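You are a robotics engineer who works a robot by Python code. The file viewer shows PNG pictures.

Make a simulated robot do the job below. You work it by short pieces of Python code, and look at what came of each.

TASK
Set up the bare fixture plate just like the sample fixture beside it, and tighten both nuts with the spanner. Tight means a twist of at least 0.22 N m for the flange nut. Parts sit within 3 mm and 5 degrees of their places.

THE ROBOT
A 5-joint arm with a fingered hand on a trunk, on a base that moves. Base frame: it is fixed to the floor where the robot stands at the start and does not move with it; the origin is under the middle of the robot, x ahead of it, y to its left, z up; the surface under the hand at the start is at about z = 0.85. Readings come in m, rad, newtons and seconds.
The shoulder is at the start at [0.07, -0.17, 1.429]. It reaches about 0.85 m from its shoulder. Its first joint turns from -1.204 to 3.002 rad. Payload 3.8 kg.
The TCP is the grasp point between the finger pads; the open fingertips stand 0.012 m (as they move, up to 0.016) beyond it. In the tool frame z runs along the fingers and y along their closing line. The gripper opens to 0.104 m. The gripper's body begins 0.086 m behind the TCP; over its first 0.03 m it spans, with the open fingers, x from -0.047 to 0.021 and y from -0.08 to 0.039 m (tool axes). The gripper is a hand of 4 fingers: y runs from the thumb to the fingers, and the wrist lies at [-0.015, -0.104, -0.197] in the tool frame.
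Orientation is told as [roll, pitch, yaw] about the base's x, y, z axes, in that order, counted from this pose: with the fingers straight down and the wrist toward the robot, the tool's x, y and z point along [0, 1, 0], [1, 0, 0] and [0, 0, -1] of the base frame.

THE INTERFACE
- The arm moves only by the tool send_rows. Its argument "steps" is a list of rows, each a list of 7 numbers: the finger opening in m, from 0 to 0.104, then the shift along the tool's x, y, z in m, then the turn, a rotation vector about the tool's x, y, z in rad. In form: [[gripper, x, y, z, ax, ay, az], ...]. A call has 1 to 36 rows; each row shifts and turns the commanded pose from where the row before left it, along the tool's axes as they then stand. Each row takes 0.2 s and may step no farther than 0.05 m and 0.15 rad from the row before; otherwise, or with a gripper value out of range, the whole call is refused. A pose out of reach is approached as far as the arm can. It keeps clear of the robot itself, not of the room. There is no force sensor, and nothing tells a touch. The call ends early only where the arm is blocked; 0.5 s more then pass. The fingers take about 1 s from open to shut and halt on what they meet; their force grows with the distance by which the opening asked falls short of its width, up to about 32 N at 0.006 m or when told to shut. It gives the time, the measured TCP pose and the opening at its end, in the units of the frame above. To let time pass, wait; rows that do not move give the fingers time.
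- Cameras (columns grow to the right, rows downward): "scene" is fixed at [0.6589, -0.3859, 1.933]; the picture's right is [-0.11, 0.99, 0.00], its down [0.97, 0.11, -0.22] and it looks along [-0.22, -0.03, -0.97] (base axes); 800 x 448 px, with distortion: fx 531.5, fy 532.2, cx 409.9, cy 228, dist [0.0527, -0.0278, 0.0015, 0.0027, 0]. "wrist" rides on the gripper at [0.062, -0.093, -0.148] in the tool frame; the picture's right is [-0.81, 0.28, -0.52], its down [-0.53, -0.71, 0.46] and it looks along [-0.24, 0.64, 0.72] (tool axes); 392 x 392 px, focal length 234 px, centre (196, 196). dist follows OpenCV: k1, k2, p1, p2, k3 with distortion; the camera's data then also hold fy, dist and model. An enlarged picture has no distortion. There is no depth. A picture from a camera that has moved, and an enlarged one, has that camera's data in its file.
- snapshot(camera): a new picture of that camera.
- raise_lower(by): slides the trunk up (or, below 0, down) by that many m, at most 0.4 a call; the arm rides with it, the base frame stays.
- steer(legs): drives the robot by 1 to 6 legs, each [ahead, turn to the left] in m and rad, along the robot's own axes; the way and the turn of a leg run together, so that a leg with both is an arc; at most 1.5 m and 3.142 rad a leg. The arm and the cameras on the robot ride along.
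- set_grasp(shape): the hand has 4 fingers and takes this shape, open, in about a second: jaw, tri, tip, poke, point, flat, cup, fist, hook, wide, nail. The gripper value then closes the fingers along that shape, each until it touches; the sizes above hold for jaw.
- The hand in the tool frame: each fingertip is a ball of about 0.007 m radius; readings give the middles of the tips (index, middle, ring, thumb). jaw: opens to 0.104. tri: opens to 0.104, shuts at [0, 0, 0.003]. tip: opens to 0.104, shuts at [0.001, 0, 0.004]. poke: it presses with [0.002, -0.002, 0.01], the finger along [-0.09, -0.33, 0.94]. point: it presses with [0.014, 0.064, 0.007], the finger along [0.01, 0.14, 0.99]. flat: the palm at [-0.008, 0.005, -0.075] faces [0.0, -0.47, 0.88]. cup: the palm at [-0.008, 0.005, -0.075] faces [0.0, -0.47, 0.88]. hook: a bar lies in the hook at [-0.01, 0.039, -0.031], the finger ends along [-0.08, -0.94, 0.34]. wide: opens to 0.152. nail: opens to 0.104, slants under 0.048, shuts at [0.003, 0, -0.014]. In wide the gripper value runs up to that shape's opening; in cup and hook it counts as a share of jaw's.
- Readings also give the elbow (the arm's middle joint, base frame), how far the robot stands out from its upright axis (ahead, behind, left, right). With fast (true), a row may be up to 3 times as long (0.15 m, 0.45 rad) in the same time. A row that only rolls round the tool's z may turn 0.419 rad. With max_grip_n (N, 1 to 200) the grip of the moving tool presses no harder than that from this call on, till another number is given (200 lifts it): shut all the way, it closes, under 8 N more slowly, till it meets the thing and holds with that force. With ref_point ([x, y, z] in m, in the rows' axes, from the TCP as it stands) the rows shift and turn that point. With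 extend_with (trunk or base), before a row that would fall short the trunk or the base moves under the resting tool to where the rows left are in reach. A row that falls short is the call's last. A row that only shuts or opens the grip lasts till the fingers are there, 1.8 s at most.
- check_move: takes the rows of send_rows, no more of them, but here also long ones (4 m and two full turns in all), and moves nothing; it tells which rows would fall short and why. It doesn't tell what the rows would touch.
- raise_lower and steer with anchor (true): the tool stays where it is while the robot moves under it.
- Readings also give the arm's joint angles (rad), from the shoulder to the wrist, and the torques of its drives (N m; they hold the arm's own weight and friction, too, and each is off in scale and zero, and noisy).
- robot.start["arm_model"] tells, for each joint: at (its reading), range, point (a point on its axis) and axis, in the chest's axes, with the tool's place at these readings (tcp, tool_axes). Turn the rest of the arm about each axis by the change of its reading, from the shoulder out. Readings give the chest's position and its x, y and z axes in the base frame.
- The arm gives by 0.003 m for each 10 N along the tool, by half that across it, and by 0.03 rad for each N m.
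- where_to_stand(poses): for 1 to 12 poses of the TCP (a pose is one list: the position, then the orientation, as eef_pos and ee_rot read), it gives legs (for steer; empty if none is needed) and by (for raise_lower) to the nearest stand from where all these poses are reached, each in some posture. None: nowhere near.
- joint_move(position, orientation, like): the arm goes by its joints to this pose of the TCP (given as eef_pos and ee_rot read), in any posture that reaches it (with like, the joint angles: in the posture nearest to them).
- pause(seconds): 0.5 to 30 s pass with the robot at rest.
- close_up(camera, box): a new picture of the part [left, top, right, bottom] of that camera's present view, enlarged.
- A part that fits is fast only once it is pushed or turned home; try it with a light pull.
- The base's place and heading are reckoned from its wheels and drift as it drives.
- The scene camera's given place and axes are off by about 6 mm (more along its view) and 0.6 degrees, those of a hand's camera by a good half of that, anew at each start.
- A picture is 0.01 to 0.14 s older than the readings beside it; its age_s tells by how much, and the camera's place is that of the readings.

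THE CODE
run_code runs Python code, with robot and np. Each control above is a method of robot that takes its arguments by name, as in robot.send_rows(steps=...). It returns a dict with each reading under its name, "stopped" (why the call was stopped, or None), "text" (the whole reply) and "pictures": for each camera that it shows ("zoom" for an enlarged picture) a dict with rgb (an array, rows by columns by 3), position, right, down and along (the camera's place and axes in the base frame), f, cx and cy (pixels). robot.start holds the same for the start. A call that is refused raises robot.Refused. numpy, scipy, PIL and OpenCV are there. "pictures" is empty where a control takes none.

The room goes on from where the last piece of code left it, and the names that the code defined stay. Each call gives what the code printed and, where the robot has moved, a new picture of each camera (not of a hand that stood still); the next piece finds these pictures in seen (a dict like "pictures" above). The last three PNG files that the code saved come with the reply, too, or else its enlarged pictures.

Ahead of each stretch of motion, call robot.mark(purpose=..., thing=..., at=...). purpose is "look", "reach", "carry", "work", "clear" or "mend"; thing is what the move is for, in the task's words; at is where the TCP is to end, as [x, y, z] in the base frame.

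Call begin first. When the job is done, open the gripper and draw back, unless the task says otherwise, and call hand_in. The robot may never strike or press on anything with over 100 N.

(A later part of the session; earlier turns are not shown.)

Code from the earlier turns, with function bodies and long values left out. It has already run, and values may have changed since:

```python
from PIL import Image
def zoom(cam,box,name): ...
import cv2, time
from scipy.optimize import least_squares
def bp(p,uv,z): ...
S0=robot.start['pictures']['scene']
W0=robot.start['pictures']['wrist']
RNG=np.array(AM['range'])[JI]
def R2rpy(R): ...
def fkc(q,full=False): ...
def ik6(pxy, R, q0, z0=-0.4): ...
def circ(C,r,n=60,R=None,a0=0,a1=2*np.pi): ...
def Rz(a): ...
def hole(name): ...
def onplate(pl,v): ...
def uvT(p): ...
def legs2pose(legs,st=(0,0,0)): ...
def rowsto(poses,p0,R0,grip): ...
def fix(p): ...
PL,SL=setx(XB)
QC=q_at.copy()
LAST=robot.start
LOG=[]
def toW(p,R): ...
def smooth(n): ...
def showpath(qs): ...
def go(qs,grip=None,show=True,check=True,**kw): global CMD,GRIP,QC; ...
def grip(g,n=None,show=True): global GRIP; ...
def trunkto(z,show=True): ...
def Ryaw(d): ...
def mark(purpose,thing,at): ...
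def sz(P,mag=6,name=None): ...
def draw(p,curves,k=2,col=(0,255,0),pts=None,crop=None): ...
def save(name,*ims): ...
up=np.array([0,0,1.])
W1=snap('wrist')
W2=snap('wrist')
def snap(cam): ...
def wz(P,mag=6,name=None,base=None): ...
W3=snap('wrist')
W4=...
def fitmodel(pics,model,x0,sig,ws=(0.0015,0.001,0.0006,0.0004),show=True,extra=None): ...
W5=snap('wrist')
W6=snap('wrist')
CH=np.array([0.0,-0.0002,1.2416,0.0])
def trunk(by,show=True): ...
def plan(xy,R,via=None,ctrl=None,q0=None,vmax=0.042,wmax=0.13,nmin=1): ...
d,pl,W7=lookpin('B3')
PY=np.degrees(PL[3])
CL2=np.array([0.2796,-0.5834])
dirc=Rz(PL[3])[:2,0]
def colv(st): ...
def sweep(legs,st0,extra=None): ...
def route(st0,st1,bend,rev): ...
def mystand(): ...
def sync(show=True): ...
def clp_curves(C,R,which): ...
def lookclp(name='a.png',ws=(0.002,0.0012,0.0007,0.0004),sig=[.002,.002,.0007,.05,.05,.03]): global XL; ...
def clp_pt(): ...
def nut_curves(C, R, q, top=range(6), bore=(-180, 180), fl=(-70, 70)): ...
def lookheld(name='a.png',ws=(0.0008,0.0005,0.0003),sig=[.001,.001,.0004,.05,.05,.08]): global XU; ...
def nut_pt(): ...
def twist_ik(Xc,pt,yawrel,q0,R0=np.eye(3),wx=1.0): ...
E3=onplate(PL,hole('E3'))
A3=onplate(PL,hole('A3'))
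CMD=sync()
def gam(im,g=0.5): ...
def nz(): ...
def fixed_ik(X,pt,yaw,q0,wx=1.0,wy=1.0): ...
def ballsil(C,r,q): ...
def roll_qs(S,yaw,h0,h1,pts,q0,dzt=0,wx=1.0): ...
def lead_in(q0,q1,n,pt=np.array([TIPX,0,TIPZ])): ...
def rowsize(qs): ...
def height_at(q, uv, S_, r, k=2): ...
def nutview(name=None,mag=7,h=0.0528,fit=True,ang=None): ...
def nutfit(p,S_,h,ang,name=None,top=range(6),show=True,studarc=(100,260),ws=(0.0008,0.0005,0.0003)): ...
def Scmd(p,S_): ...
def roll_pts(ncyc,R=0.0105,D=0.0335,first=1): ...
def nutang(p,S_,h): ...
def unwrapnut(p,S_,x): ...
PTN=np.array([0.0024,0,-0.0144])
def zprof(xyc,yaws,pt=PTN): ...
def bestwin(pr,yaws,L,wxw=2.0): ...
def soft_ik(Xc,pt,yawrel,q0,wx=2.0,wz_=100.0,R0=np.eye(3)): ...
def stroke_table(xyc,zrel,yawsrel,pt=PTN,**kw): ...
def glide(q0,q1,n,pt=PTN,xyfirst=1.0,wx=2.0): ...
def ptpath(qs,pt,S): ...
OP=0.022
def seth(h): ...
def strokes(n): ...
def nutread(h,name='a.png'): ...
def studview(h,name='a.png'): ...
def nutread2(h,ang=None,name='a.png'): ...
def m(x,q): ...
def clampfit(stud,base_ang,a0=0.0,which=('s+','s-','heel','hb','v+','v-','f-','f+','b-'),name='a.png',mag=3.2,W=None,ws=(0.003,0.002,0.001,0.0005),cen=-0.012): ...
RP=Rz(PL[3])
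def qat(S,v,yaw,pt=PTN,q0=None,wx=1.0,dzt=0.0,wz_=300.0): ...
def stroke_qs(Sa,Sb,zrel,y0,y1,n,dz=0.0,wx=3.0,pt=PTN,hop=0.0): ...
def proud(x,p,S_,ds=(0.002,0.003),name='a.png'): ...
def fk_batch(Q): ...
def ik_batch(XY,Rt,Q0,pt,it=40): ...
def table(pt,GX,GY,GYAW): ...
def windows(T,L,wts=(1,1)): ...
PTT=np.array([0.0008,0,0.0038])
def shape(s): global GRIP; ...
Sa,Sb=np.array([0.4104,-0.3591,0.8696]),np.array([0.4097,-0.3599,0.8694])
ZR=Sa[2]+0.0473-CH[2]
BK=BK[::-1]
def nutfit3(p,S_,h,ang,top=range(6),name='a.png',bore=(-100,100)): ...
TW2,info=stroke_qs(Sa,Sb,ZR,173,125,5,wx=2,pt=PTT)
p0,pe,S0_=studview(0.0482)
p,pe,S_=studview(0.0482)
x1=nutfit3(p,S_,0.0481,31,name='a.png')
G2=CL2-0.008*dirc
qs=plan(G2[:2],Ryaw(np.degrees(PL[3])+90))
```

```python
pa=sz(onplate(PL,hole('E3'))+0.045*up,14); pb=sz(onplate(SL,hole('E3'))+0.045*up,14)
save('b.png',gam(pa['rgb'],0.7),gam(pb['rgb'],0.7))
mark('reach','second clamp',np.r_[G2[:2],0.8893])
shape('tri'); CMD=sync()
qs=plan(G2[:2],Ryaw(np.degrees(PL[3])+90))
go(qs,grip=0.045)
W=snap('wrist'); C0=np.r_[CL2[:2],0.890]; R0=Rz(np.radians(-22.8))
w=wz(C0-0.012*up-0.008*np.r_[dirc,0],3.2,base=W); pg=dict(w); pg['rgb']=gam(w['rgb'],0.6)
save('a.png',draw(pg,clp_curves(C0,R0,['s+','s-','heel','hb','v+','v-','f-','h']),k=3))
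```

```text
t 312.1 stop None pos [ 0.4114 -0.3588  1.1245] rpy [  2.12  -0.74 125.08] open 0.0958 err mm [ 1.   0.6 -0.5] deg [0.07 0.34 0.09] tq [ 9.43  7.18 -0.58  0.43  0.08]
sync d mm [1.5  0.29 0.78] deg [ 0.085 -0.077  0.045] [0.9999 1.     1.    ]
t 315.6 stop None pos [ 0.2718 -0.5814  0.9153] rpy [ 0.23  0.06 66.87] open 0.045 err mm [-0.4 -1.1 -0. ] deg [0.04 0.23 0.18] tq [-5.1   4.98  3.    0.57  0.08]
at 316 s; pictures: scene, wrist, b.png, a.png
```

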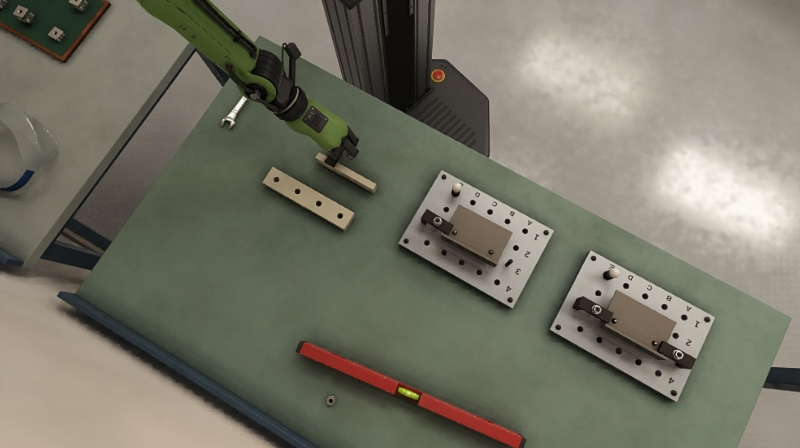

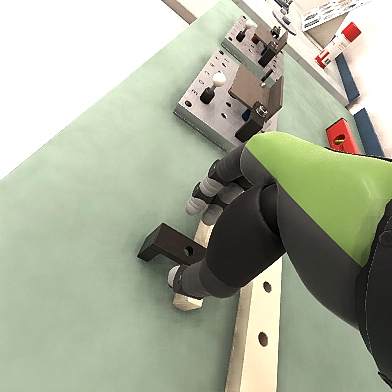

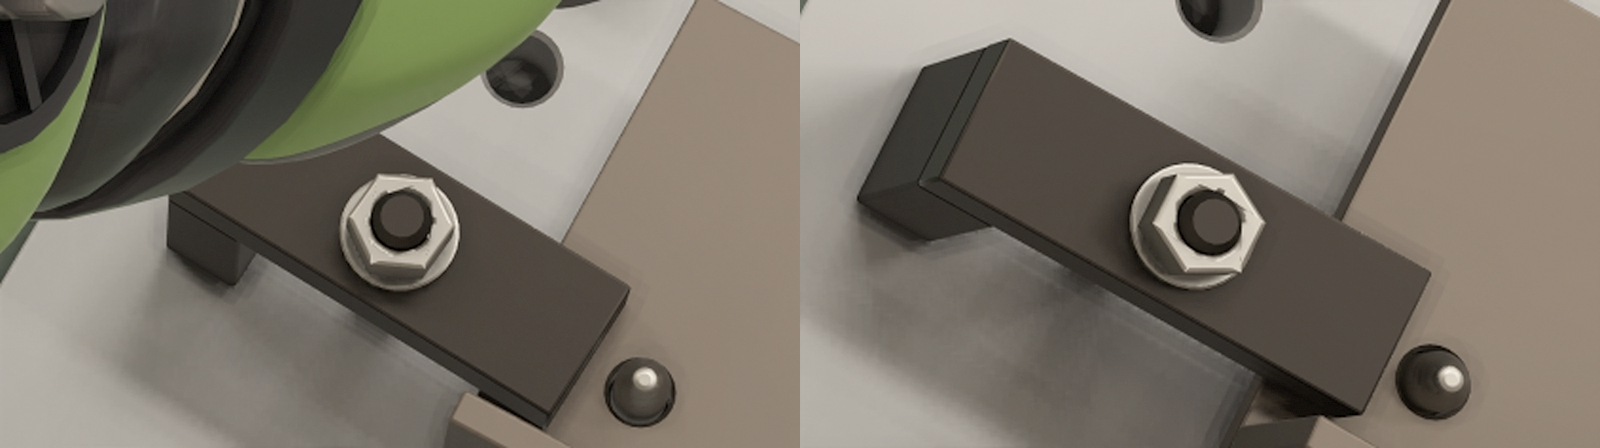

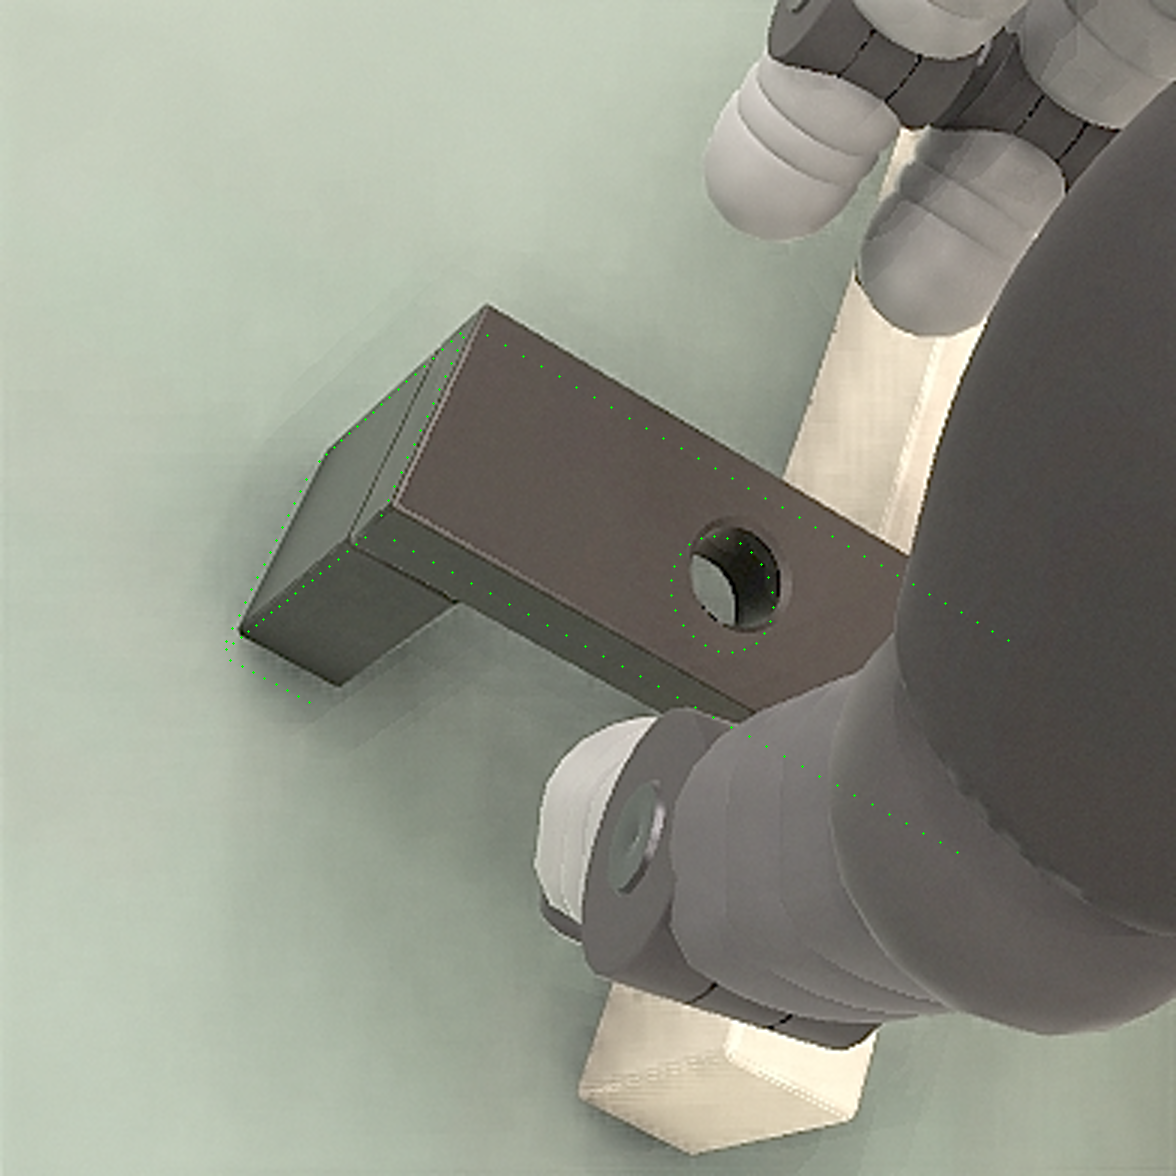

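```python
m=lambda x,q:clp_curves(np.array(x[:3]),Rz(x[3]),['s+','s-','heel','hb','v+','v-','f-','h'])
x=fitmodel([pg],m,np.r_[C0+0.002*Ryaw(66.7)[:,1],np.radians(-22.8)],[.002,.002,.0007,.05],ws=(0.002,0.0012,0.0007,0.0004))
save('a.png',draw(pg,m(x,fix(w)),k=3))
P,Rr=w['pose']; print('hole in tool',Rr.T@(x[:3]-P),np.degrees(x[3]))
Gt=x[:3]-0.008*np.array([np.cos(x[3]),np.sin(x[3]),0]); d=Gt-P; print(d)
Rt=Ryaw(np.degrees(x[3])+90); Pc,Rc_=toW(*CMD); qs=plan((Pc+d)[:2],Rt); showpath(qs)
```

```text
fit [ 0.2807 -0.5816  0.8909 -0.406 ] sd [0.0001 0.0001 0.0002 0.0015] n 145 med 0.32
hole in tool [-0.0084  0.0024  0.0244] -23.262138369421148
[ 0.0012  0.0021 -0.0244]
   [ 0.273 -0.578  0.917] [-0.  -0.  66.7] [-1.1   0.81  1.83 -0.03  0.58]
at 316 s; pictures: a.png
```

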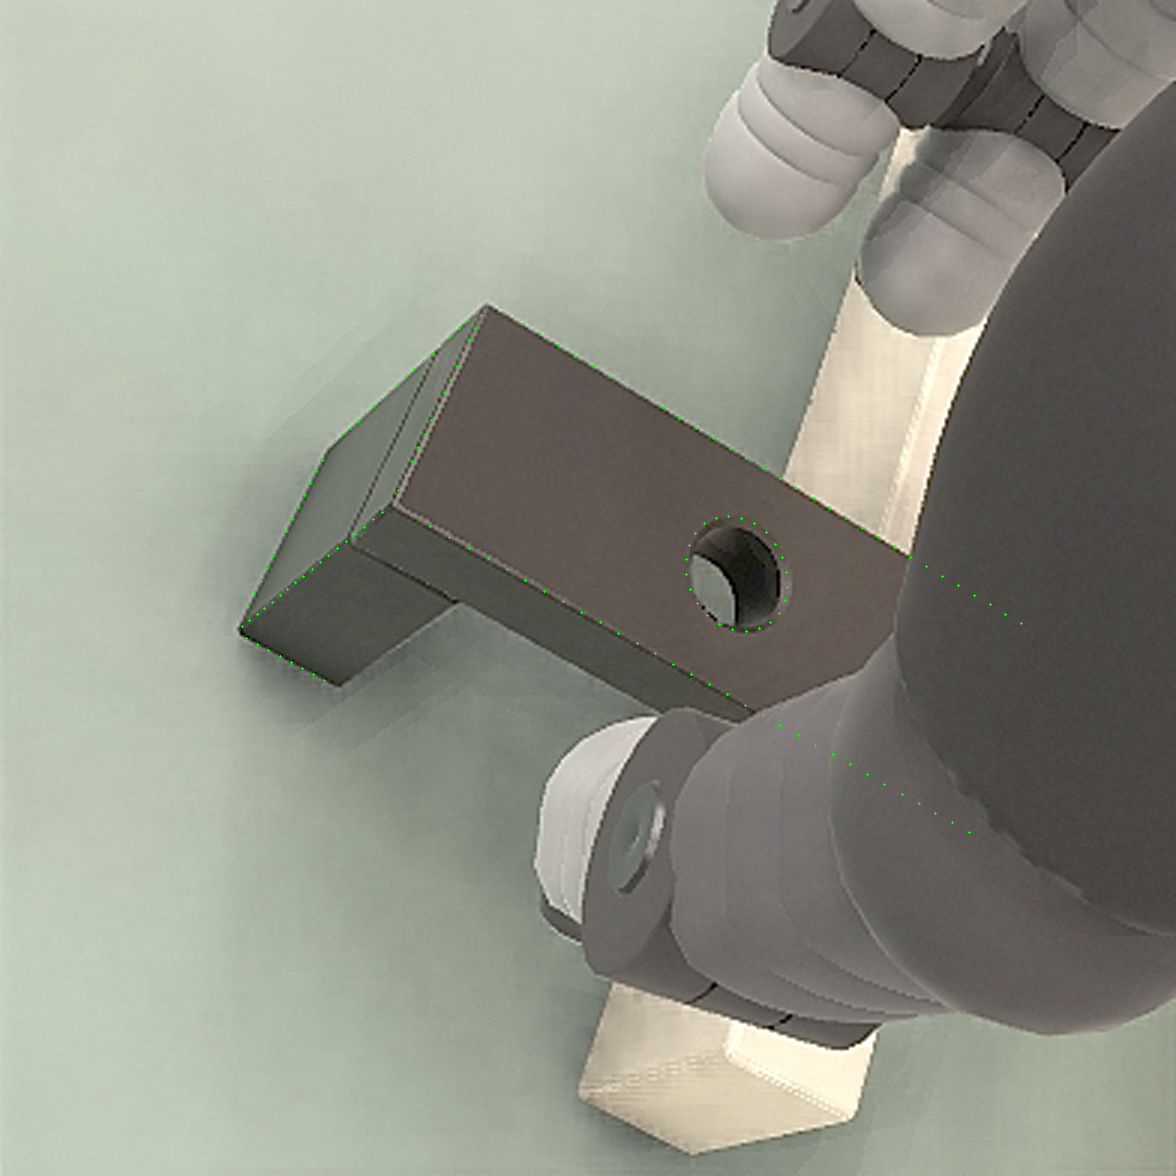

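```python
go(qs); trunkto(x[2]-0.0015); grip(0,20)
mark('carry','second clamp',onplate(PL,hole('A3'))+RP@[0,0.008,0.0385])
trunk(1.484-CH[2])
XL=np.array([-0.0080,-0.0003,-0.0015,0,0,0]); C,R,W,w=lookclp()
```

```text
t 316.1 stop None pos [ 0.2725 -0.578   0.917 ] rpy [ 0.23  0.   66.93] open 0.045 err mm [-1.   0.2  0.4] deg [0.09 0.21 0.19] tq [-4.32  4.84  3.03  0.53  0.1 ]
t 317.1 stop None pos [ 0.2744 -0.5776  0.8899] rpy [ 0.06 -0.06 66.76] open 0.045 err mm [0.9 0.5 0.5] deg [0.08 0.03 0.02] tq [-4.96  4.18  2.42  0.7   0.03]
t 319.6 stop None pos [ 0.2734 -0.579   0.8878] rpy [ 0.17 -0.06 66.64] open 0.0156 err mm [-0.1 -0.9 -1.6] deg [ 0.12  0.14 -0.1 ] tq [-4.45  4.57  3.12  0.76  0.07]
   tips [[0.0076, 0.0142, 0.0045], [-0.0095, 0.014, 0.0043], [-0.0252, -0.0049, -0.0648], [0.0, -0.0168, 0.0028]]
t 320.7 stop None pos [ 0.2731 -0.5785  0.9166] rpy [ 0.34 -0.06 66.87] open 0.0156 err mm [-0.4 -0.3  0. ] deg [0.19 0.29 0.13] tq [-4.75  5.12  3.39  0.67  0.14]
fit [-0.0084 -0.0025 -0.0018  0.007   0.0071  0.0124] sd [0.0001 0.0002 0.0003 0.0022 0.0015 0.0026] n 115 med 0.47
in hand deg [0.4  0.41 0.71] normal [0.0144 0.0003 0.9999] yaw -23.84 C [ 0.2801 -0.5839  0.9184]
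at 321 s; pictures: scene, wrist, a.png
```

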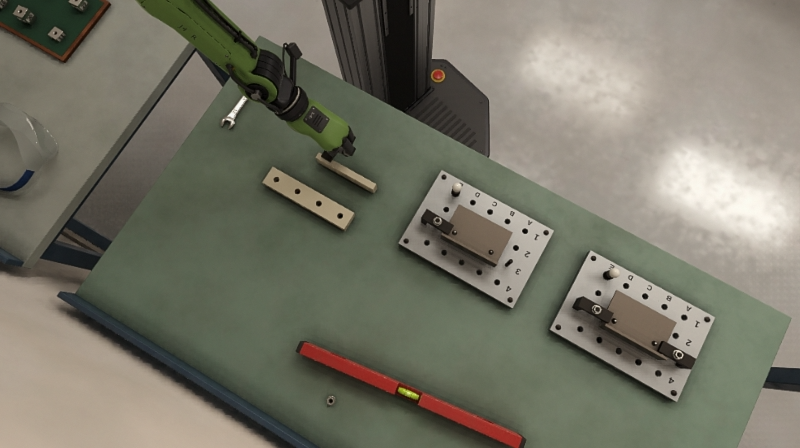

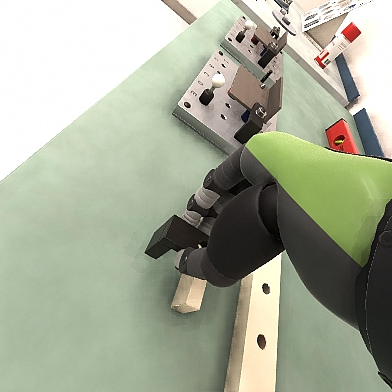

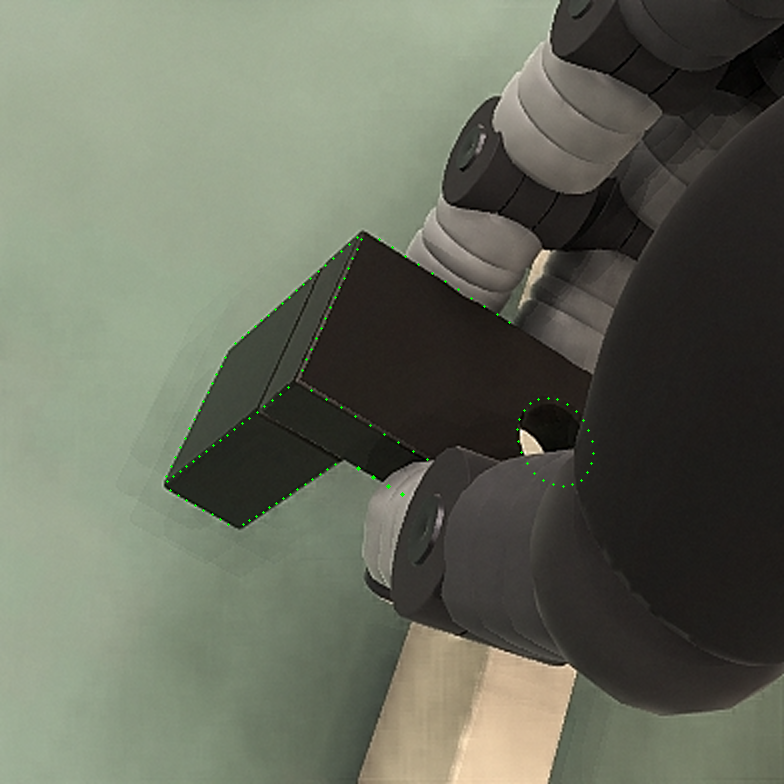

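```python
GX=np.arange(0.26,0.56,0.02); GY=np.arange(-0.46,-0.13,0.02); GYAW=np.arange(-30,141,10)
TT=table(PTT,GX,GY,GYAW)
for L,starts in ((50,(-20,-10,0,10,20,30)),(70,(-20,-10,0,10)),(110,(-20,-10))):
    c=windows(TT,L,wts=(1.5,1))
    for s0 in starts:
        j=list(GYAW).index(s0); idx=np.argsort(c[:,j])[:4]
        print(L,s0,[(tuple(TT[0][i].round(2).tolist()),round(float(c[i,j]),1)) for i in idx])
def standfor(P,xyc,h):
    h=np.radians(h); return np.r_[np.array(P[:2])-Rz(h)[:2,:2]@xyc,h]
for h in (-10,-15,-23,-30,-40):
    st=standfor(A3,np.array([0.38,-0.31]),h); print(h,st[:2].round(3),'col v',round(colv(st),3),'uv',uvT(st).round(3),'n2 in chest',(Rz(-st[2])[:2,:2]@(np.array([0.769,-0.526])-st[:2])).round(3))
print(uvT(CH),colv(mystand()),uvT(A3),uvT(E3),uvT([0.769,-0.526]),uvT([0.155,-0.8]))
```

```text
50 -20 [((0.28, -0.36), 1.9), ((0.3, -0.38), 2.1), ((0.4, -0.38), 2.6), ((0.4, -0.36), 2.6)]
50 -10 [((0.26, -0.3), 1.0), ((0.28, -0.32), 1.1), ((0.26, -0.28), 1.3), ((0.26, -0.32), 2.0)]
50 0 [((0.26, -0.28), 1.3), ((0.26, -0.3), 1.8), ((0.28, -0.3), 2.6), ((0.4, -0.28), 2.7)]
50 10 [((0.26, -0.28), 1.6), ((0.28, -0.3), 2.9), ((0.3, -0.3), 3.6), ((0.28, -0.28), 3.6)]
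50 20 [((0.28, -0.28), 2.9), ((0.3, -0.28), 3.6), ((0.3, -0.3), 4.0), ((0.28, -0.26), 4.1)]
50 30 [((0.28, -0.26), 2.8), ((0.26, -0.24), 3.1), ((0.3, -0.26), 3.1), ((0.32, -0.26), 3.9)]
70 -20 [((0.3, -0.36), 4.7), ((0.28, -0.36), 5.4), ((0.4, -0.36), 5.6), ((0.38, -0.36), 5.8)]
70 -10 [((0.26, -0.28), 1.6), ((0.28, -0.3), 2.9), ((0.28, -0.32), 4.2), ((0.4, -0.28), 4.9)]
70 0 [((0.38, -0.26), 5.3), ((0.3, -0.32), 5.3), ((0.3, -0.3), 5.4), ((0.32, -0.32), 5.8)]
70 10 [((0.3, -0.3), 4.9), ((0.32, -0.3), 5.3), ((0.3, -0.28), 5.5), ((0.34, -0.3), 6.1)]
110 -20 [((0.36, -0.34), 9.5), ((0.36, -0.36), 9.6), ((0.36, -0.32), 9.6), ((0.38, -0.36), 9.9)]
110 -10 [((0.38, -0.32), 8.7), ((0.38, -0.3), 8.8), ((0.38, -0.26), 8.9), ((0.38, -0.28), 9.0)]
-10 [0.151 0.157] col v -0.273 uv [ 0.204 -0.254] n2 in chest [ 0.727 -0.565]
-15 [0.184 0.184] col v -0.265 uv [ 0.242 -0.234] n2 in chest [ 0.748 -0.534]
-23 [0.243 0.22 ] col v -0.244 uv [ 0.298 -0.195] n2 in chest [ 0.776 -0.481]
-30 [0.297 0.244] col v -0.191 uv [ 0.343 -0.155] n2 in chest [ 0.794 -0.431]
-40 [0.379 0.268] col v -0.101 uv [ 0.397 -0.089] n2 in chest [ 0.809 -0.358]
[-0.45   -0.2095] -0.10030874226732217 [-0.0076  0.188 ] [-0.1676  0.1888] [-0.1742  0.5858] [-0.6711  0.1328]
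at 321 s; pictures: none, as the robot has not moved
```

```python
N2=np.array([0.769,-0.526])
GX=np.arange(0.20,0.34,0.01); GY=np.arange(-0.36,-0.22,0.01); GYAW=np.arange(-30,141,10)
TT=table(PTT,GX,GY,GYAW)
res=[]
cw={L:windows(TT,L,wts=(1.5,1)) for L in (50,60,70)}
for h in (-15,-20,-25,-30,-35):
    Rh=Rz(-np.radians(h))[:2,:2]; XY=TT[0]+Rh@(N2-A3[:2]); N=len(XY)
    Q,Zn,e,g,gxy=ik_batch(XY,np.tile(Ryaw(-14.8-h),(N,1,1)),np.tile([-0.7,1.9,0.6,0.8,1.6],(N,1)),PTN,it=60)
    mg=np.minimum((Q-RNG[:,0]).min(1),(RNG[:,1]-Q).min(1)); okn=(e<1e-5)&(Q[:,2]>0.2)
    j=list(GYAW).index(-10); c=cw[60][:,j].copy(); c[~okn]=99
    for i in np.argsort(c)[:4]:
        st=standfor(A3,TT[0][i],h)
        print(h,TT[0][i].round(2),'c50/60/70 from -10',[round(cw[L][i,j],1) for L in(50,60,70)],'from -20',round(cw[60][i,j-1],1),'n2 q',Q[i].round(2),'z',Zn[i].round(3),'col',round(colv(st),3),'q(-10)',TT[1][i,j].round(2),'z',TT[2][i,j].round(3))
```

```text
-15 [ 0.26 -0.29] c50/60/70 from -10 [np.float64(0.6), np.float64(1.0), np.float64(99.0)] from -20 99.0 n2 q [-0.92  2.39  0.94  0.63  2.39] z -0.142 col -0.143 q(-10) [-0.81  0.72  2.27 -0.86  0.85] z -0.487
-15 [ 0.25 -0.28] c50/60/70 from -10 [np.float64(1.1), np.float64(1.1), np.float64(99.0)] from -20 99.0 n2 q [-0.92  2.36  1.07  0.51  2.36] z -0.177 col -0.131 q(-10) [-0.64  0.35  1.77 -0.51  0.48] z -0.623
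-15 [ 0.26 -0.28] c50/60/70 from -10 [np.float64(1.3), np.float64(1.3), np.float64(1.6)] from -20 99.0 n2 q [-0.92  2.39  1.    0.57  2.39] z -0.155 col -0.141 q(-10) [-0.8   0.67  2.29 -0.89  0.8 ] z -0.484
-15 [ 0.27 -0.3 ] c50/60/70 from -10 [np.float64(1.1), np.float64(1.4), np.float64(3.1)] from -20 99.0 n2 q [-0.92  2.44  0.69  0.88  2.44] z -0.066 col -0.154 q(-10) [-0.86  0.97  2.38 -0.93  1.1 ] z -0.446
-20 [ 0.26 -0.29] c50/60/70 from -10 [np.float64(0.6), np.float64(1.0), np.float64(99.0)] from -20 99.0 n2 q [-0.86  2.49  0.8   0.86  2.42] z -0.052 col -0.132 q(-10) [-0.81  0.72  2.27 -0.86  0.85] z -0.487
-20 [ 0.25 -0.28] c50/60/70 from -10 [np.float64(1.1), np.float64(1.1), np.float64(99.0)] from -20 99.0 n2 q [-0.86  2.44  1.03  0.62  2.37] z -0.124 col -0.121 q(-10) [-0.64  0.35  1.77 -0.51  0.48] z -0.623
-20 [ 0.26 -0.28] c50/60/70 from -10 [np.float64(1.3), np.float64(1.3), np.float64(1.6)] from -20 99.0 n2 q [-0.86  2.48  0.92  0.74  2.41] z -0.085 col -0.131 q(-10) [-0.8   0.67  2.29 -0.89  0.8 ] z -0.484
-20 [ 0.25 -0.29] c50/60/70 from -10 [np.float64(1.3), np.float64(1.5), np.float64(99.0)] from -20 99.0 n2 q [-0.86  2.44  0.97  0.68  2.37] z -0.11 col -0.122 q(-10) [-0.73  0.49  1.99 -0.64  0.62] z -0.567
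-25 [ 0.24 -0.26] c50/60/70 from -10 [np.float64(7.8), np.float64(7.9), np.float64(99.0)] from -20 99.0 n2 q [-0.78  2.52  1.14  0.61  2.38] z -0.099 col -0.092 q(-10) [-0.16  0.15  0.58  0.21  0.25] z -0.805
-25 [ 0.2  -0.36] c50/60/70 from -10 [np.float64(99.0), np.float64(99.0), np.float64(99.0)] from -20 99.0 n2 q [-0.83  2.33  0.95  0.76  2.19] z -0.118 col -0.05 q(-10) [-0.77  0.58  1.66 -0.28  0.71] z -0.627
-25 [ 0.2  -0.34] c50/60/70 from -10 [np.float64(99.0), np.float64(99.0), np.float64(99.0)] from -20 99.0 n2 q [-0.83  2.33  1.08  0.64  2.19] z -0.148 col -0.05 q(-10) [-0.74  0.5   1.63 -0.28  0.63] z -0.641
-25 [ 0.2  -0.35] c50/60/70 from -10 [np.float64(99.0), np.float64(99.0), np.float64(99.0)] from -20 99.0 n2 q [-0.83  2.33  1.02  0.7   2.19] z -0.135 col -0.05 q(-10) [-0.76  0.54  1.65 -0.28  0.67] z -0.633
-30 [ 0.2  -0.36] c50/60/70 from -10 [np.float64(99.0), np.float64(99.0), np.float64(99.0)] from -20 99.0 n2 q [-0.76  2.42  0.9   0.92  2.22] z -0.048 col -0.006 q(-10) [-0.77  0.58  1.66 -0.28  0.71] z -0.627
-30 [ 0.2  -0.35] c50/60/70 from -10 [np.float64(99.0), np.float64(99.0), np.float64(99.0)] from -20 99.0 n2 q [-0.76  2.41  1.01  0.8   2.21] z -0.082 col -0.007 q(-10) [-0.76  0.54  1.65 -0.28  0.67] z -0.633
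-30 [ 0.2  -0.34] c50/60/70 from -10 [np.float64(99.0), np.float64(99.0), np.float64(99.0)] from -20 99.0 n2 q [-0.76  2.4   1.08  0.73  2.21] z -0.099 col -0.008 q(-10) [-0.74  0.5   1.63 -0.28  0.63] z -0.641
-30 [ 0.2  -0.33] c50/60/70 from -10 [np.float64(99.0), np.float64(99.0), np.float64(99.0)] from -20 99.0 n2 q [-0.76  2.41  1.13  0.68  2.21] z -0.11 col -0.009 q(-10) [-0.72  0.46  1.6  -0.27  0.58] z -0.651
-35 [ 0.2  -0.36] c50/60/70 from -10 [np.float64(99.0), np.float64(99.0), np.float64(99.0)] from -20 99.0 n2 q [-0.66  2.53  0.83  1.1   2.27] z 0.042 col 0.039 q(-10) [-0.77  0.58  1.66 -0.28  0.71] z -0.627
-35 [ 0.2  -0.35] c50/60/70 from -10 [np.float64(99.0), np.float64(99.0), np.float64(99.0)] from -20 99.0 n2 q [-0.67  2.5   0.98  0.94  2.24] z -0.012 col 0.037 q(-10) [-0.76  0.54  1.65 -0.28  0.67] z -0.633
-35 [ 0.2  -0.34] c50/60/70 from -10 [np.float64(99.0), np.float64(99.0), np.float64(99.0)] from -20 99.0 n2 q [-0.66  2.52  0.98  0.95  2.26] z 0.002 col 0.035 q(-10) [-0.74  0.5   1.63 -0.28  0.63] z -0.641
-35 [ 0.2  -0.33] c50/60/70 from -10 [np.float64(99.0), np.float64(99.0), np.float64(99.0)] from -20 99.0 n2 q [-0.65  2.53  1.    0.94  2.28] z 0.005 col 0.033 q(-10) [-0.72  0.46  1.6  -0.27  0.58] z -0.651
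at 321 s; pictures: none, as the robot has not moved
```

```python
hA=-33; xyA=np.array([0.278,-0.305]); SA=standfor(A3,xyA,hA); print(SA,colv(SA))
ptc=clp_pt(); Rrel=Ryaw(PY-hA)
qA,zA,e=ik6(xyA-(Rrel@ptc)[:2],Rrel,np.array([-0.87,1.2,2.3,-0.7,1.1])); print(qA,zA,e)
print(QC)
for s_ in np.linspace(0,1,9):
    q=QC+(qA-QC)*s_; p_,R_=toW(*fkc(q)); print(p_.round(3),np.degrees(R2rpy(R_)).round(1))
# twist windows at this place
for pt,ys in ((PTT,range(-15,50,10)),(PTN,range(5,70,10))):
    pr=zprof(xyA,list(ys)+[50],pt=pt)[:-1] if False else None
    q=qA.copy(); out=[]
    for y in ys:
        R_=Ryaw(y); Q,Zn,e,g,gxy=ik_batch(xyA[None],R_[None],q[None],pt); q=Q[0]; out.append('%d: z%.3f g(%.1f,%.1f) xy(%.1f,%.1f)'%(y,Zn[0],g[0,0]*1e3,g[0,1]*1e3,*gxy[0]))
    print(' | '.join(out))
for bend in (0,-0.3,-0.6,-0.9):
    legs=route(mystand(),SA,bend,False); print(bend,np.round(legs,3).tolist()); sweep(legs,mystand())
```

```text
[ 0.4042  0.1931 -0.576 ] -0.06499451512271587
[-0.9613  1.2912  2.3299 -0.6534  1.1544] -0.4329377807954712 4.248737384933614e-09
[-1.1017  0.8093  1.8261 -0.0279  0.5754]
[ 0.273 -0.578  0.917] [-0.  -0.  66.7]
[ 0.289 -0.557  0.93 ] [ 0.3  0.2 66.2]
[ 0.302 -0.536  0.945] [ 0.5  0.3 65.6]
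[ 0.313 -0.515  0.961] [ 0.6  0.4 64.9]
[ 0.321 -0.496  0.978] [ 0.6  0.5 64.2]
[ 0.328 -0.477  0.995] [ 0.6  0.5 63.4]
[ 0.332 -0.46   1.013] [ 0.4  0.4 62.5]
[ 0.335 -0.444  1.032] [ 0.2  0.3 61.7]
[ 0.336 -0.43   1.051] [-0.  -0.  60.7]
-15: z-0.420 g(29.8,-9.2) xy(4.7,2.7) | -5: z-0.436 g(9.5,-3.4) xy(1.8,1.4) | 5: z-0.444 g(5.1,-2.0) xy(1.1,1.0) | 15: z-0.449 g(3.2,-1.2) xy(0.8,0.8) | 25: z-0.452 g(2.1,-0.6) xy(0.7,0.7) | 35: z-0.452 g(1.4,-0.1) xy(0.6,0.6) | 45: z-0.450 g(0.7,0.3) xy(0.6,0.5)
5: z-0.428 g(4.7,-1.6) xy(1.1,1.0) | 15: z-0.432 g(2.9,-1.0) xy(0.8,0.8) | 25: z-0.434 g(1.8,-0.4) xy(0.7,0.7) | 35: z-0.434 g(1.1,-0.0) xy(0.6,0.6) | 45: z-0.432 g(0.5,0.3) xy(0.6,0.5) | 55: z-0.430 g(-0.1,0.6) xy(0.5,0.5) | 65: z-0.427 g(-0.6,0.7) xy(0.5,0.4)
0 [[0.0, 0.052], [0.807, 0.0], [0.0, -1.519]]
column v max 0.077, leg dist min 0.347, end [0.4042 0.1931] -32.99999999999999
-0.3 [[0.0, 0.202], [0.811, -0.3], [0.0, -1.369]]
column v max 0.064, leg dist min 0.347, end [0.4042 0.1931] -33.00000000000001
-0.6 [[0.0, 0.352], [0.82, -0.6], [0.0, -1.219]]
column v max 0.049, leg dist min 0.347, end [0.4042 0.1931] -33.0
-0.9 [[0.0, 0.502], [0.835, -0.9], [0.0, -1.069]]
column v max 0.033, leg dist min 0.347, end [0.4042 0.1931] -33.000000000000014
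at 321 s; pictures: none, as the robot has not moved
```

```python
from scipy.optimize import minimize
def colmax(legs,st0):
    st=np.array(st0,float); v=[]
    for d,a in legs:
        for s_ in np.linspace(0,1,9)[1:]: x=legs2pose([[d*s_,a*s_]],st); v.append(colv(x))
        st=x
    return np.array(v)
def findroute(st0,st1,inits,lim=-0.05):
    best=None
    for x0 in inits:
        x0=np.array(x0,float).ravel()
        cost=lambda x:(np.sqrt(x[0::2]**2+1e-6)*1.0+np.sqrt(x[1::2]**2+1e-6)*0.25).sum()
        cons=[dict(type='eq',fun=lambda x:legs2pose(x.reshape(-1,2),st0)-st1),dict(type='ineq',fun=lambda x:lim-colmax(x.reshape(-1,2),st0))]
        s=minimize(cost,x0,constraints=cons,method='SLSQP',options=dict(maxiter=300))
        if s.success and (best is None or s.fun+0.05*len(x0)<best[0]): best=(s.fun+0.05*len(x0),s.x.reshape(-1,2))
    return [[float(a),float(b)] for a,b in best[1]]
legs=findroute(mystand(),SA,[[[0.6,0.4],[0.25,-1.85]],[[0.2,0.25],[0.45,0.01],[0.2,-1.7]]]); print(np.round(legs,3)); tr=sweep(legs,mystand())
qs=[QC+(qA-QC)*s_ for s_ in smooth(7)]; print(rowsize(qs))
print(robot.check_move(steps=rowsto([fkc(q) for q in qs],*CMD,0))['text'][:200])
```

```text
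[[ 0.002  0.217]
 [ 0.677 -0.   ]
 [ 0.2   -1.683]]
column v max -0.050, leg dist min 0.347, end [0.4042 0.1931] -33.00000000000001
(np.float64(0.0425), np.float64(0.022))
every row is in reach
fingertips at the last pose, as now bent (base frame): [[0.351, -0.412, 1.046], [0.367, -0.419, 1.046], [0.373, -0.444, 1.116], [0.344, -0.443, 1.047]]
at 321 s; pictures: scene, wrist
```

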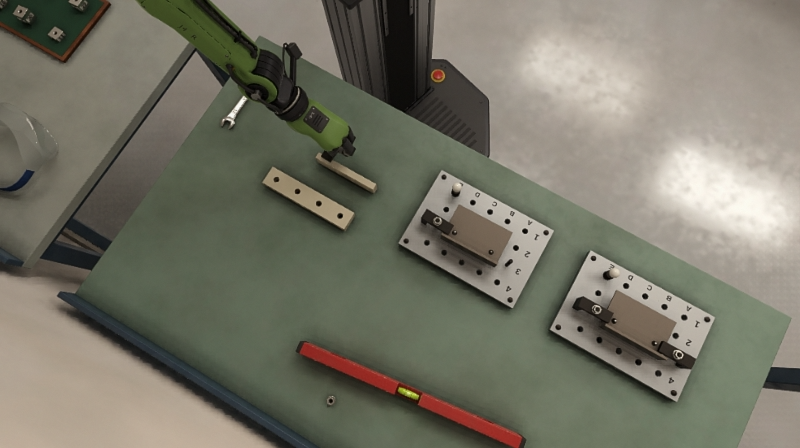

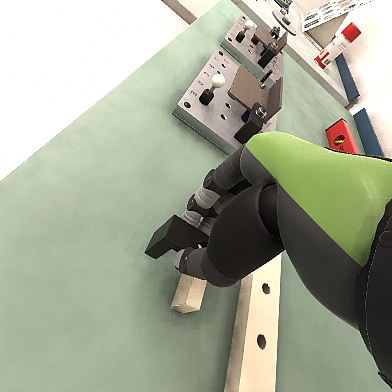

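```python
S=snap('scene'); q=fix(S)
for uv in [(790,322),(262,37),(70,292)]: print(uv,uvT(bp(q,np.array([uv]),0.85)))
print('SA uv',uvT(SA))
for uv in [(770,377),(800,378)]: print([uvT(bp(q,np.array([uv]),z)).round(3) for z in (0,0.1,0.4,0.7)])
zoom('scene',[600,230,800,448],'a.png')
for x0 in ([[0.65,0.45],[0.25,-1.9]],):
    s=least_squares(lambda x:np.r_[(legs2pose(x.reshape(-1,2),mystand())-SA)*100,x[2]-0.3],np.ravel(x0)); l2=s.x.reshape(-1,2); print(l2); tr=sweep(l2,mystand())
print(np.array([uvT(t) for t in tr])[::4].round(2).tolist())
```

```text
(790, 322) [0.5149 0.0061]
(262, 37) [-0.7245  0.0043]
(70, 292) [-0.7385  0.6726]
SA uv [ 0.3387 -0.0364]
[array([ 0.999, -0.114]), array([ 0.942, -0.086]), array([ 0.774, -0.003]), array([0.605, 0.08 ])]
[array([ 1.084, -0.162]), array([ 1.024, -0.132]), array([ 0.842, -0.041]), array([0.66, 0.05])]
[[ 0.6088  0.527 ]
 [ 0.3    -1.9934]]
column v max -0.029, leg dist min 0.362, end [0.4042 0.1931] -32.99999999999999
[[-0.42, -0.2], [-0.3, -0.18], [-0.18, -0.17], [-0.06, -0.17], [0.06, -0.19], [0.17, -0.21], [0.23, -0.21], [0.28, -0.18], [0.32, -0.14], [0.34, -0.08]]
at 321 s; pictures: a.png
```

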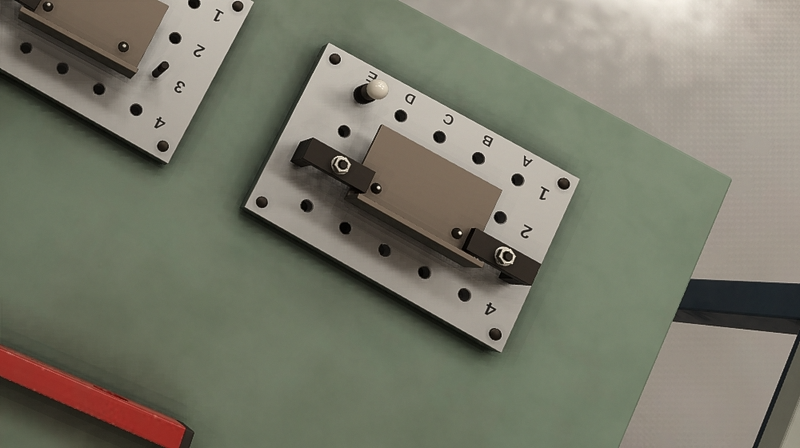

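```python
pz=zoom('scene',[330,20,560,180],'a.png'); print(pz['rgb'].shape)
print(robot.start['text'][:1500])
print(sorted(set(tuple(l['stands out'][:3]) for l in LOG if 'stands out' in l))[:10])
print([ (l['time'],l['robot x, y, heading']) for i,l in enumerate(LOG) if 'robot x, y, heading' in l and (i==0 or np.abs(np.array(l['robot x, y, heading'])-LOG[i-1].get('robot x, y, heading',[9,9,9])).max()>0.03)])
ims=[cv2.resize(p_['rgb'],(392,392)) for p_ in (W0,W1,W2,W3,W4,W5,W6,W7)]
Image.fromarray(np.vstack([np.hstack(ims[:4]),np.hstack(ims[4:])])).save('b.png')
Image.fromarray(S0['rgb']).save('c.png')
```

```text
(448, 800, 3)
time: 0.0
eef_pos: [0.3502, -0.5622, 0.9803]
ee_rot: [-0.001, -0.001, -0.001]
opening: 0.1035
shape: jaw
fingertips: [[0.006, 0.0577, 0.0033], [-0.0112, 0.0588, 0.0043], [-0.0284, 0.0585, 0.0007], [0.0003, -0.0588, 0.0022]]
joint angles: [-0.925, 1.545, 0.0, 1.436, 0.0, 0.134, 1.545]
joint torques: [4.11, 9.51, 0.0, -0.84, -0.04, 0.07, 0.08]
elbow: [0.0806, -0.5123, 1.4023]
trunk travel left (down, up): [-0.882, 0.058]
robot x, y, heading: [-0.0017, 0.0032, 0.001]
stands out: [0.427, 0.272, 0.309, 0.616]
chest position: [0.0001, -0.0006, 1.4285]
chest axes: [[1.0, 0.0, 0.0], [0.0, 1.0, 0.0003], [0.0, -0.0003, 1.0]]
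[(0.272, 0.272, 0.309), (0.385, 0.272, 0.309), (0.386, 0.272, 0.309), (0.403, 0.272, 0.309), (0.413, 0.272, 0.309), (0.414, 0.272, 0.309), (0.423, 0.272, 0.309), (0.424, 0.272, 0.309), (0.426, 0.272, 0.309), (0.432, 0.272, 0.309)]
[(0.9, [-0.0017, 0.0032, 0.001]), (84.7, [-0.039, -0.4518, 0.914]), (101.4, [0.0201, -0.3696, 0.919]), (114.2, [-0.0533, -0.466, 0.918])]
at 321 s; pictures: a.png, b.png, c.png
```

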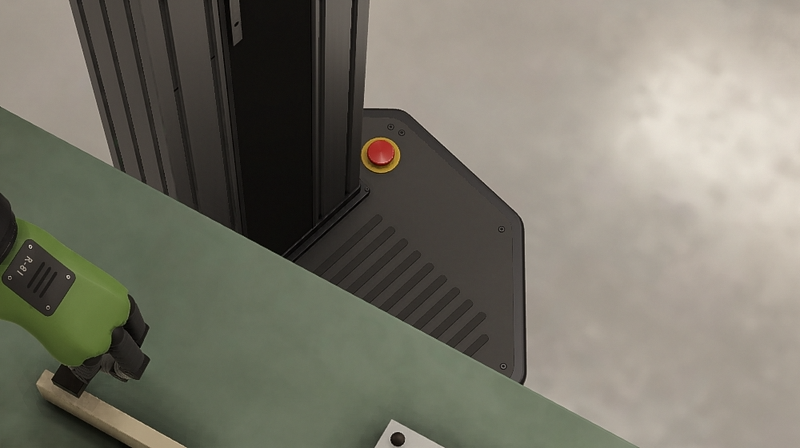

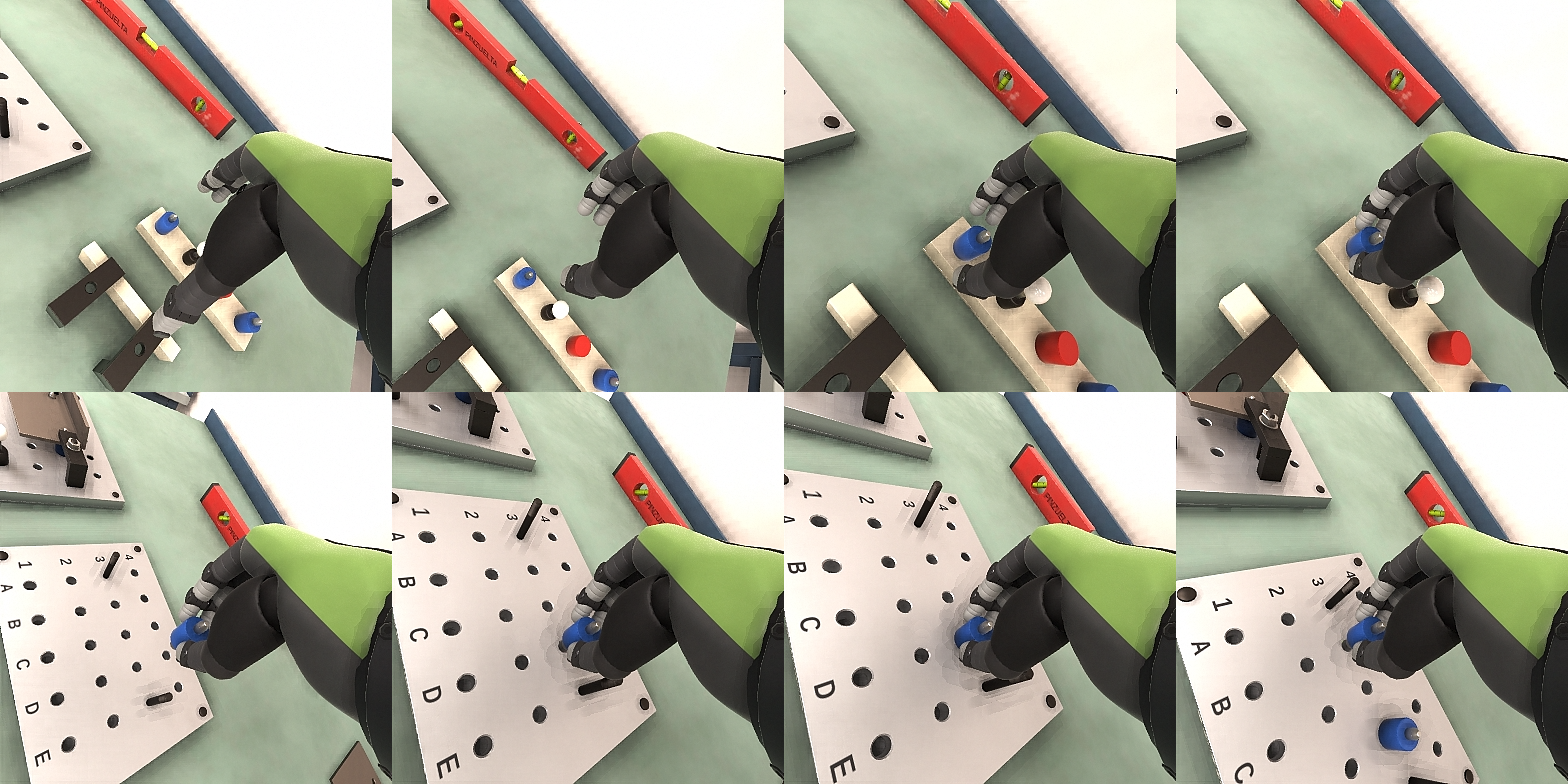

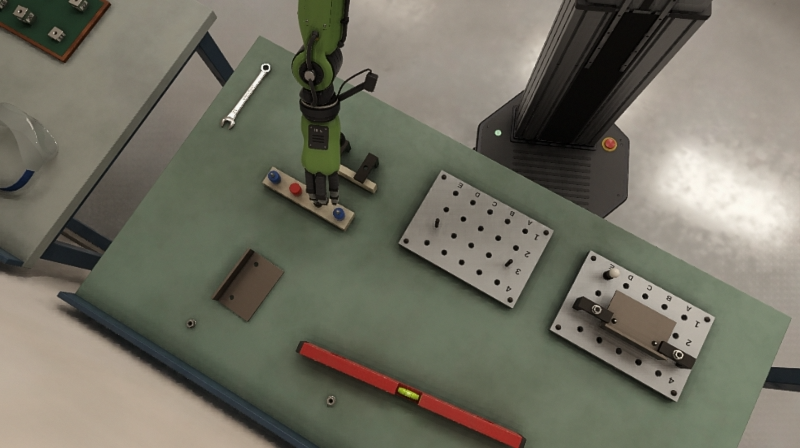

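```python
q=fix(pz); st=mystand()
for z in (0.15,0.2,0.25,0.3):
    Pb=bp(q,np.array([(402,110),(524,222),(526,378)]),z); print(z,((Pb[:,:2]-st[:2])@Rz(st[2])[:2,:2]).round(3).tolist())
q=fix(S0)
for z in (0.15,0.2,0.25,0.3):
    Pb=bp(q,np.array([(478,122),(476,150),(629,136),(628,199),(605,217),(523,91)]),z); print(z,Pb[:,:2].round(3).tolist())
W=snap('wrist'); print(W['position'])
```

```text
0.15 [[-0.139, 0.293], [0.082, 0.292], [0.231, 0.141]]
0.2 [[-0.121, 0.27], [0.095, 0.269], [0.239, 0.123]]
0.25 [[-0.102, 0.247], [0.107, 0.247], [0.247, 0.104]]
0.3 [[-0.084, 0.225], [0.119, 0.224], [0.255, 0.086]]
0.15 [[-0.155, -0.244], [-0.049, -0.241], [-0.159, 0.285], [0.071, 0.288], [0.143, 0.214], [-0.292, -0.095]]
0.2 [[-0.132, -0.248], [-0.029, -0.245], [-0.137, 0.266], [0.087, 0.27], [0.158, 0.198], [-0.265, -0.103]]
0.25 [[-0.109, -0.251], [-0.009, -0.249], [-0.114, 0.247], [0.104, 0.251], [0.172, 0.181], [-0.238, -0.11]]
0.3 [[-0.087, -0.255], [0.011, -0.253], [-0.091, 0.229], [0.12, 0.232], [0.186, 0.164], [-0.212, -0.118]]
[ 0.1805 -0.6388  1.0639]
at 321 s; pictures: none, as the robot has not moved
```

```python
def legdist(st):
    u,v=uvT(st); return min(np.hypot(max(0.42-u,0),max(0.01-v,0)),np.hypot(max(u+0.63,0),max(0.01-v,0)))
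GXc=np.arange(0.28,0.56,0.03); GYc=np.arange(-0.34,-0.12,0.03)
for h in (-10,-14):
    Tc=table(ptc,GXc,GYc,np.array([PY-h-4,PY-h,10,20,30,40,50]))
    print('h',h)
    for i in range(len(Tc[0])):
        st=standfor(A3,Tc[0][i],h); q=Tc[1][i,0]
        if Tc[4][i,0] and Tc[4][i,1] and legdist(st)>0.30 and np.hypot(*(st[:2]-CH[:2]))<0.68:
            print(Tc[0][i].round(2),'uv',uvT(st).round(2),'d',np.hypot(*(st[:2]-CH[:2])).round(2),'leg',round(legdist(st),3),'z',Tc[2][i,1].round(3),'g',(Tc[3][i,1]*1e3).round(1),'q',Tc[1][i,1].round(2),q.round(2))
GX=np.arange(0.28,0.56,0.02); GY=np.arange(-0.50,-0.28,0.02); GYAW=np.arange(-30,141,10)
TT=table(PTT,GX,GY,GYAW); c=windows(TT,50,wts=(1.5,1))
for h in (62,66,70,74):
    for s0 in (70,):
        j=list(GYAW).index(s0); out=[]
        for i in np.argsort(c[:,j]):
            st=standfor(A3,TT[0][i],h)
            if colv(st)<-0.045 and c[i,j]<4: out.append((TT[0][i].round(2).tolist(),round(float(c[i,j]),1),round(colv(st),3),round(legdist(st),2),(Rz(-st[2])[:2,:2]@(N2-st[:2])).round(2).tolist()))
        print(h,s0,out[:5])
```

```text
h -10
[ 0.34 -0.31] uv [ 0.21 -0.22] d 0.66 leg 0.305 z -0.368 g [-5.  -0.9] q [-1.    1.99  2.47 -1.05  2.18] [-1.05  2.09  2.48 -1.11  2.34]
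[ 0.37 -0.31] uv [ 0.21 -0.24] d 0.66 leg 0.332 z -0.37 g [-6.   1.8] q [-1.04  2.19  2.39 -0.99  2.38] [-1.1   2.28  2.38 -1.05  2.54]
h -14
[ 0.37 -0.28] uv [ 0.21 -0.22] d 0.66 leg 0.316 z -0.353 g [-6.4  2.5] q [-1.02  2.31  2.47 -1.03  2.44] [-1.09  2.41  2.45 -1.09  2.6 ]
62 70 [([0.48, -0.44], 2.1, np.float64(-0.165), np.float64(0.35), [0.34, -0.85]), ([0.48, -0.42], 2.3, np.float64(-0.145), np.float64(0.33), [0.34, -0.83]), ([0.48, -0.4], 2.4, np.float64(-0.125), np.float64(0.31), [0.34, -0.81]), ([0.48, -0.38], 2.5, np.float64(-0.105), np.float64(0.29), [0.34, -0.79]), ([0.46, -0.4], 2.7, np.float64(-0.123), np.float64(0.32), [0.32, -0.81])]
66 70 [([0.48, -0.44], 2.1, np.float64(-0.129), np.float64(0.3), [0.32, -0.84]), ([0.48, -0.42], 2.3, np.float64(-0.109), np.float64(0.29), [0.32, -0.82]), ([0.48, -0.4], 2.4, np.float64(-0.089), np.float64(0.27), [0.32, -0.8]), ([0.48, -0.38], 2.5, np.float64(-0.069), np.float64(0.25), [0.32, -0.78]), ([0.46, -0.4], 2.7, np.float64(-0.089), np.float64(0.28), [0.3, -0.8])]
70 70 [([0.48, -0.44], 2.1, np.float64(-0.083), np.float64(0.26), [0.29, -0.83]), ([0.48, -0.42], 2.3, np.float64(-0.063), np.float64(0.24), [0.29, -0.81])]
74 70 []
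at 321 s; pictures: none, as the robot has not moved
```

```python
GX=np.arange(0.32,0.50,0.01); GY=np.arange(-0.44,-0.28,0.01)
out=[]
for h in (58,61,64,67):
    GYAW=np.array([50,60]+list(np.linspace(141,188,6)-h))
    TT=table(PTT,GX,GY,GYAW); XY,Qs,Zs,Gs,ok=TT
    ge=np.sqrt((Gs[...,0]/1.5)**2+Gs[...,1]**2)[:,2:]; z=Zs[:,2:]; c=(np.abs(z[:,:,None]-z[:,None])/(ge[:,:,None]+ge[:,None])).max((1,2))
    Rh=Rz(-np.radians(h))[:2,:2]; XYn=XY+Rh@(N2-A3[:2]); N=len(XY); nn=[]
    for yw in (45.2,105.2):
        Q,Zn,e,g,gxy=ik_batch(XYn,np.tile(Ryaw(yw-h),(N,1,1)),np.tile([-0.9,1.5,0.6,1.0,1.5],(N,1)),PTN,it=60); nn.append((Q,Zn,e))
    for i in range(N):
        st=standfor(A3,XY[i],h)
        if ok[i,2:].all() and colv(st)<-0.042 and legdist(st)>0.283:
            out.append((c[i],h,XY[i].round(2).tolist(),round(colv(st),3),round(legdist(st),3),[(round(Q[i,2],2),round(Zn[i],2),bool(e[i]<1e-5)) for Q,Zn,e in nn]))
for h in (58,61,64,67):
    for o in sorted([o for o in out if o[1]==h and any(k[2] and k[0]>0.2 for k in o[5])])[:4]: print(round(o[0],1),o[1:3],float(o[3]),float(o[4]),[(float(a),float(b),c_) for a,b,c_ in o[5]])
    print(h,len([o for o in out if o[1]==h]))
```

```text
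58 0
3.0 (61, [0.42, -0.32]) -0.048 0.296 [(0.84, -0.37, True), (0.45, -0.25, False)]
3.0 (61, [0.47, -0.37]) -0.103 0.301 [(0.36, -0.19, True), (0.39, -0.21, False)]
3.1 (61, [0.43, -0.33]) -0.059 0.295 [(0.79, -0.35, True), (0.43, -0.24, False)]
3.1 (61, [0.46, -0.36]) -0.092 0.299 [(0.55, -0.26, True), (0.39, -0.21, False)]
61 8
2.6 (64, [0.47, -0.39]) -0.097 0.287 [(0.27, -0.18, True), (0.39, -0.22, False)]
2.7 (64, [0.46, -0.38]) -0.086 0.284 [(0.5, -0.26, True), (0.39, -0.23, False)]
64 4
67 0
at 321 s; pictures: none, as the robot has not moved
```

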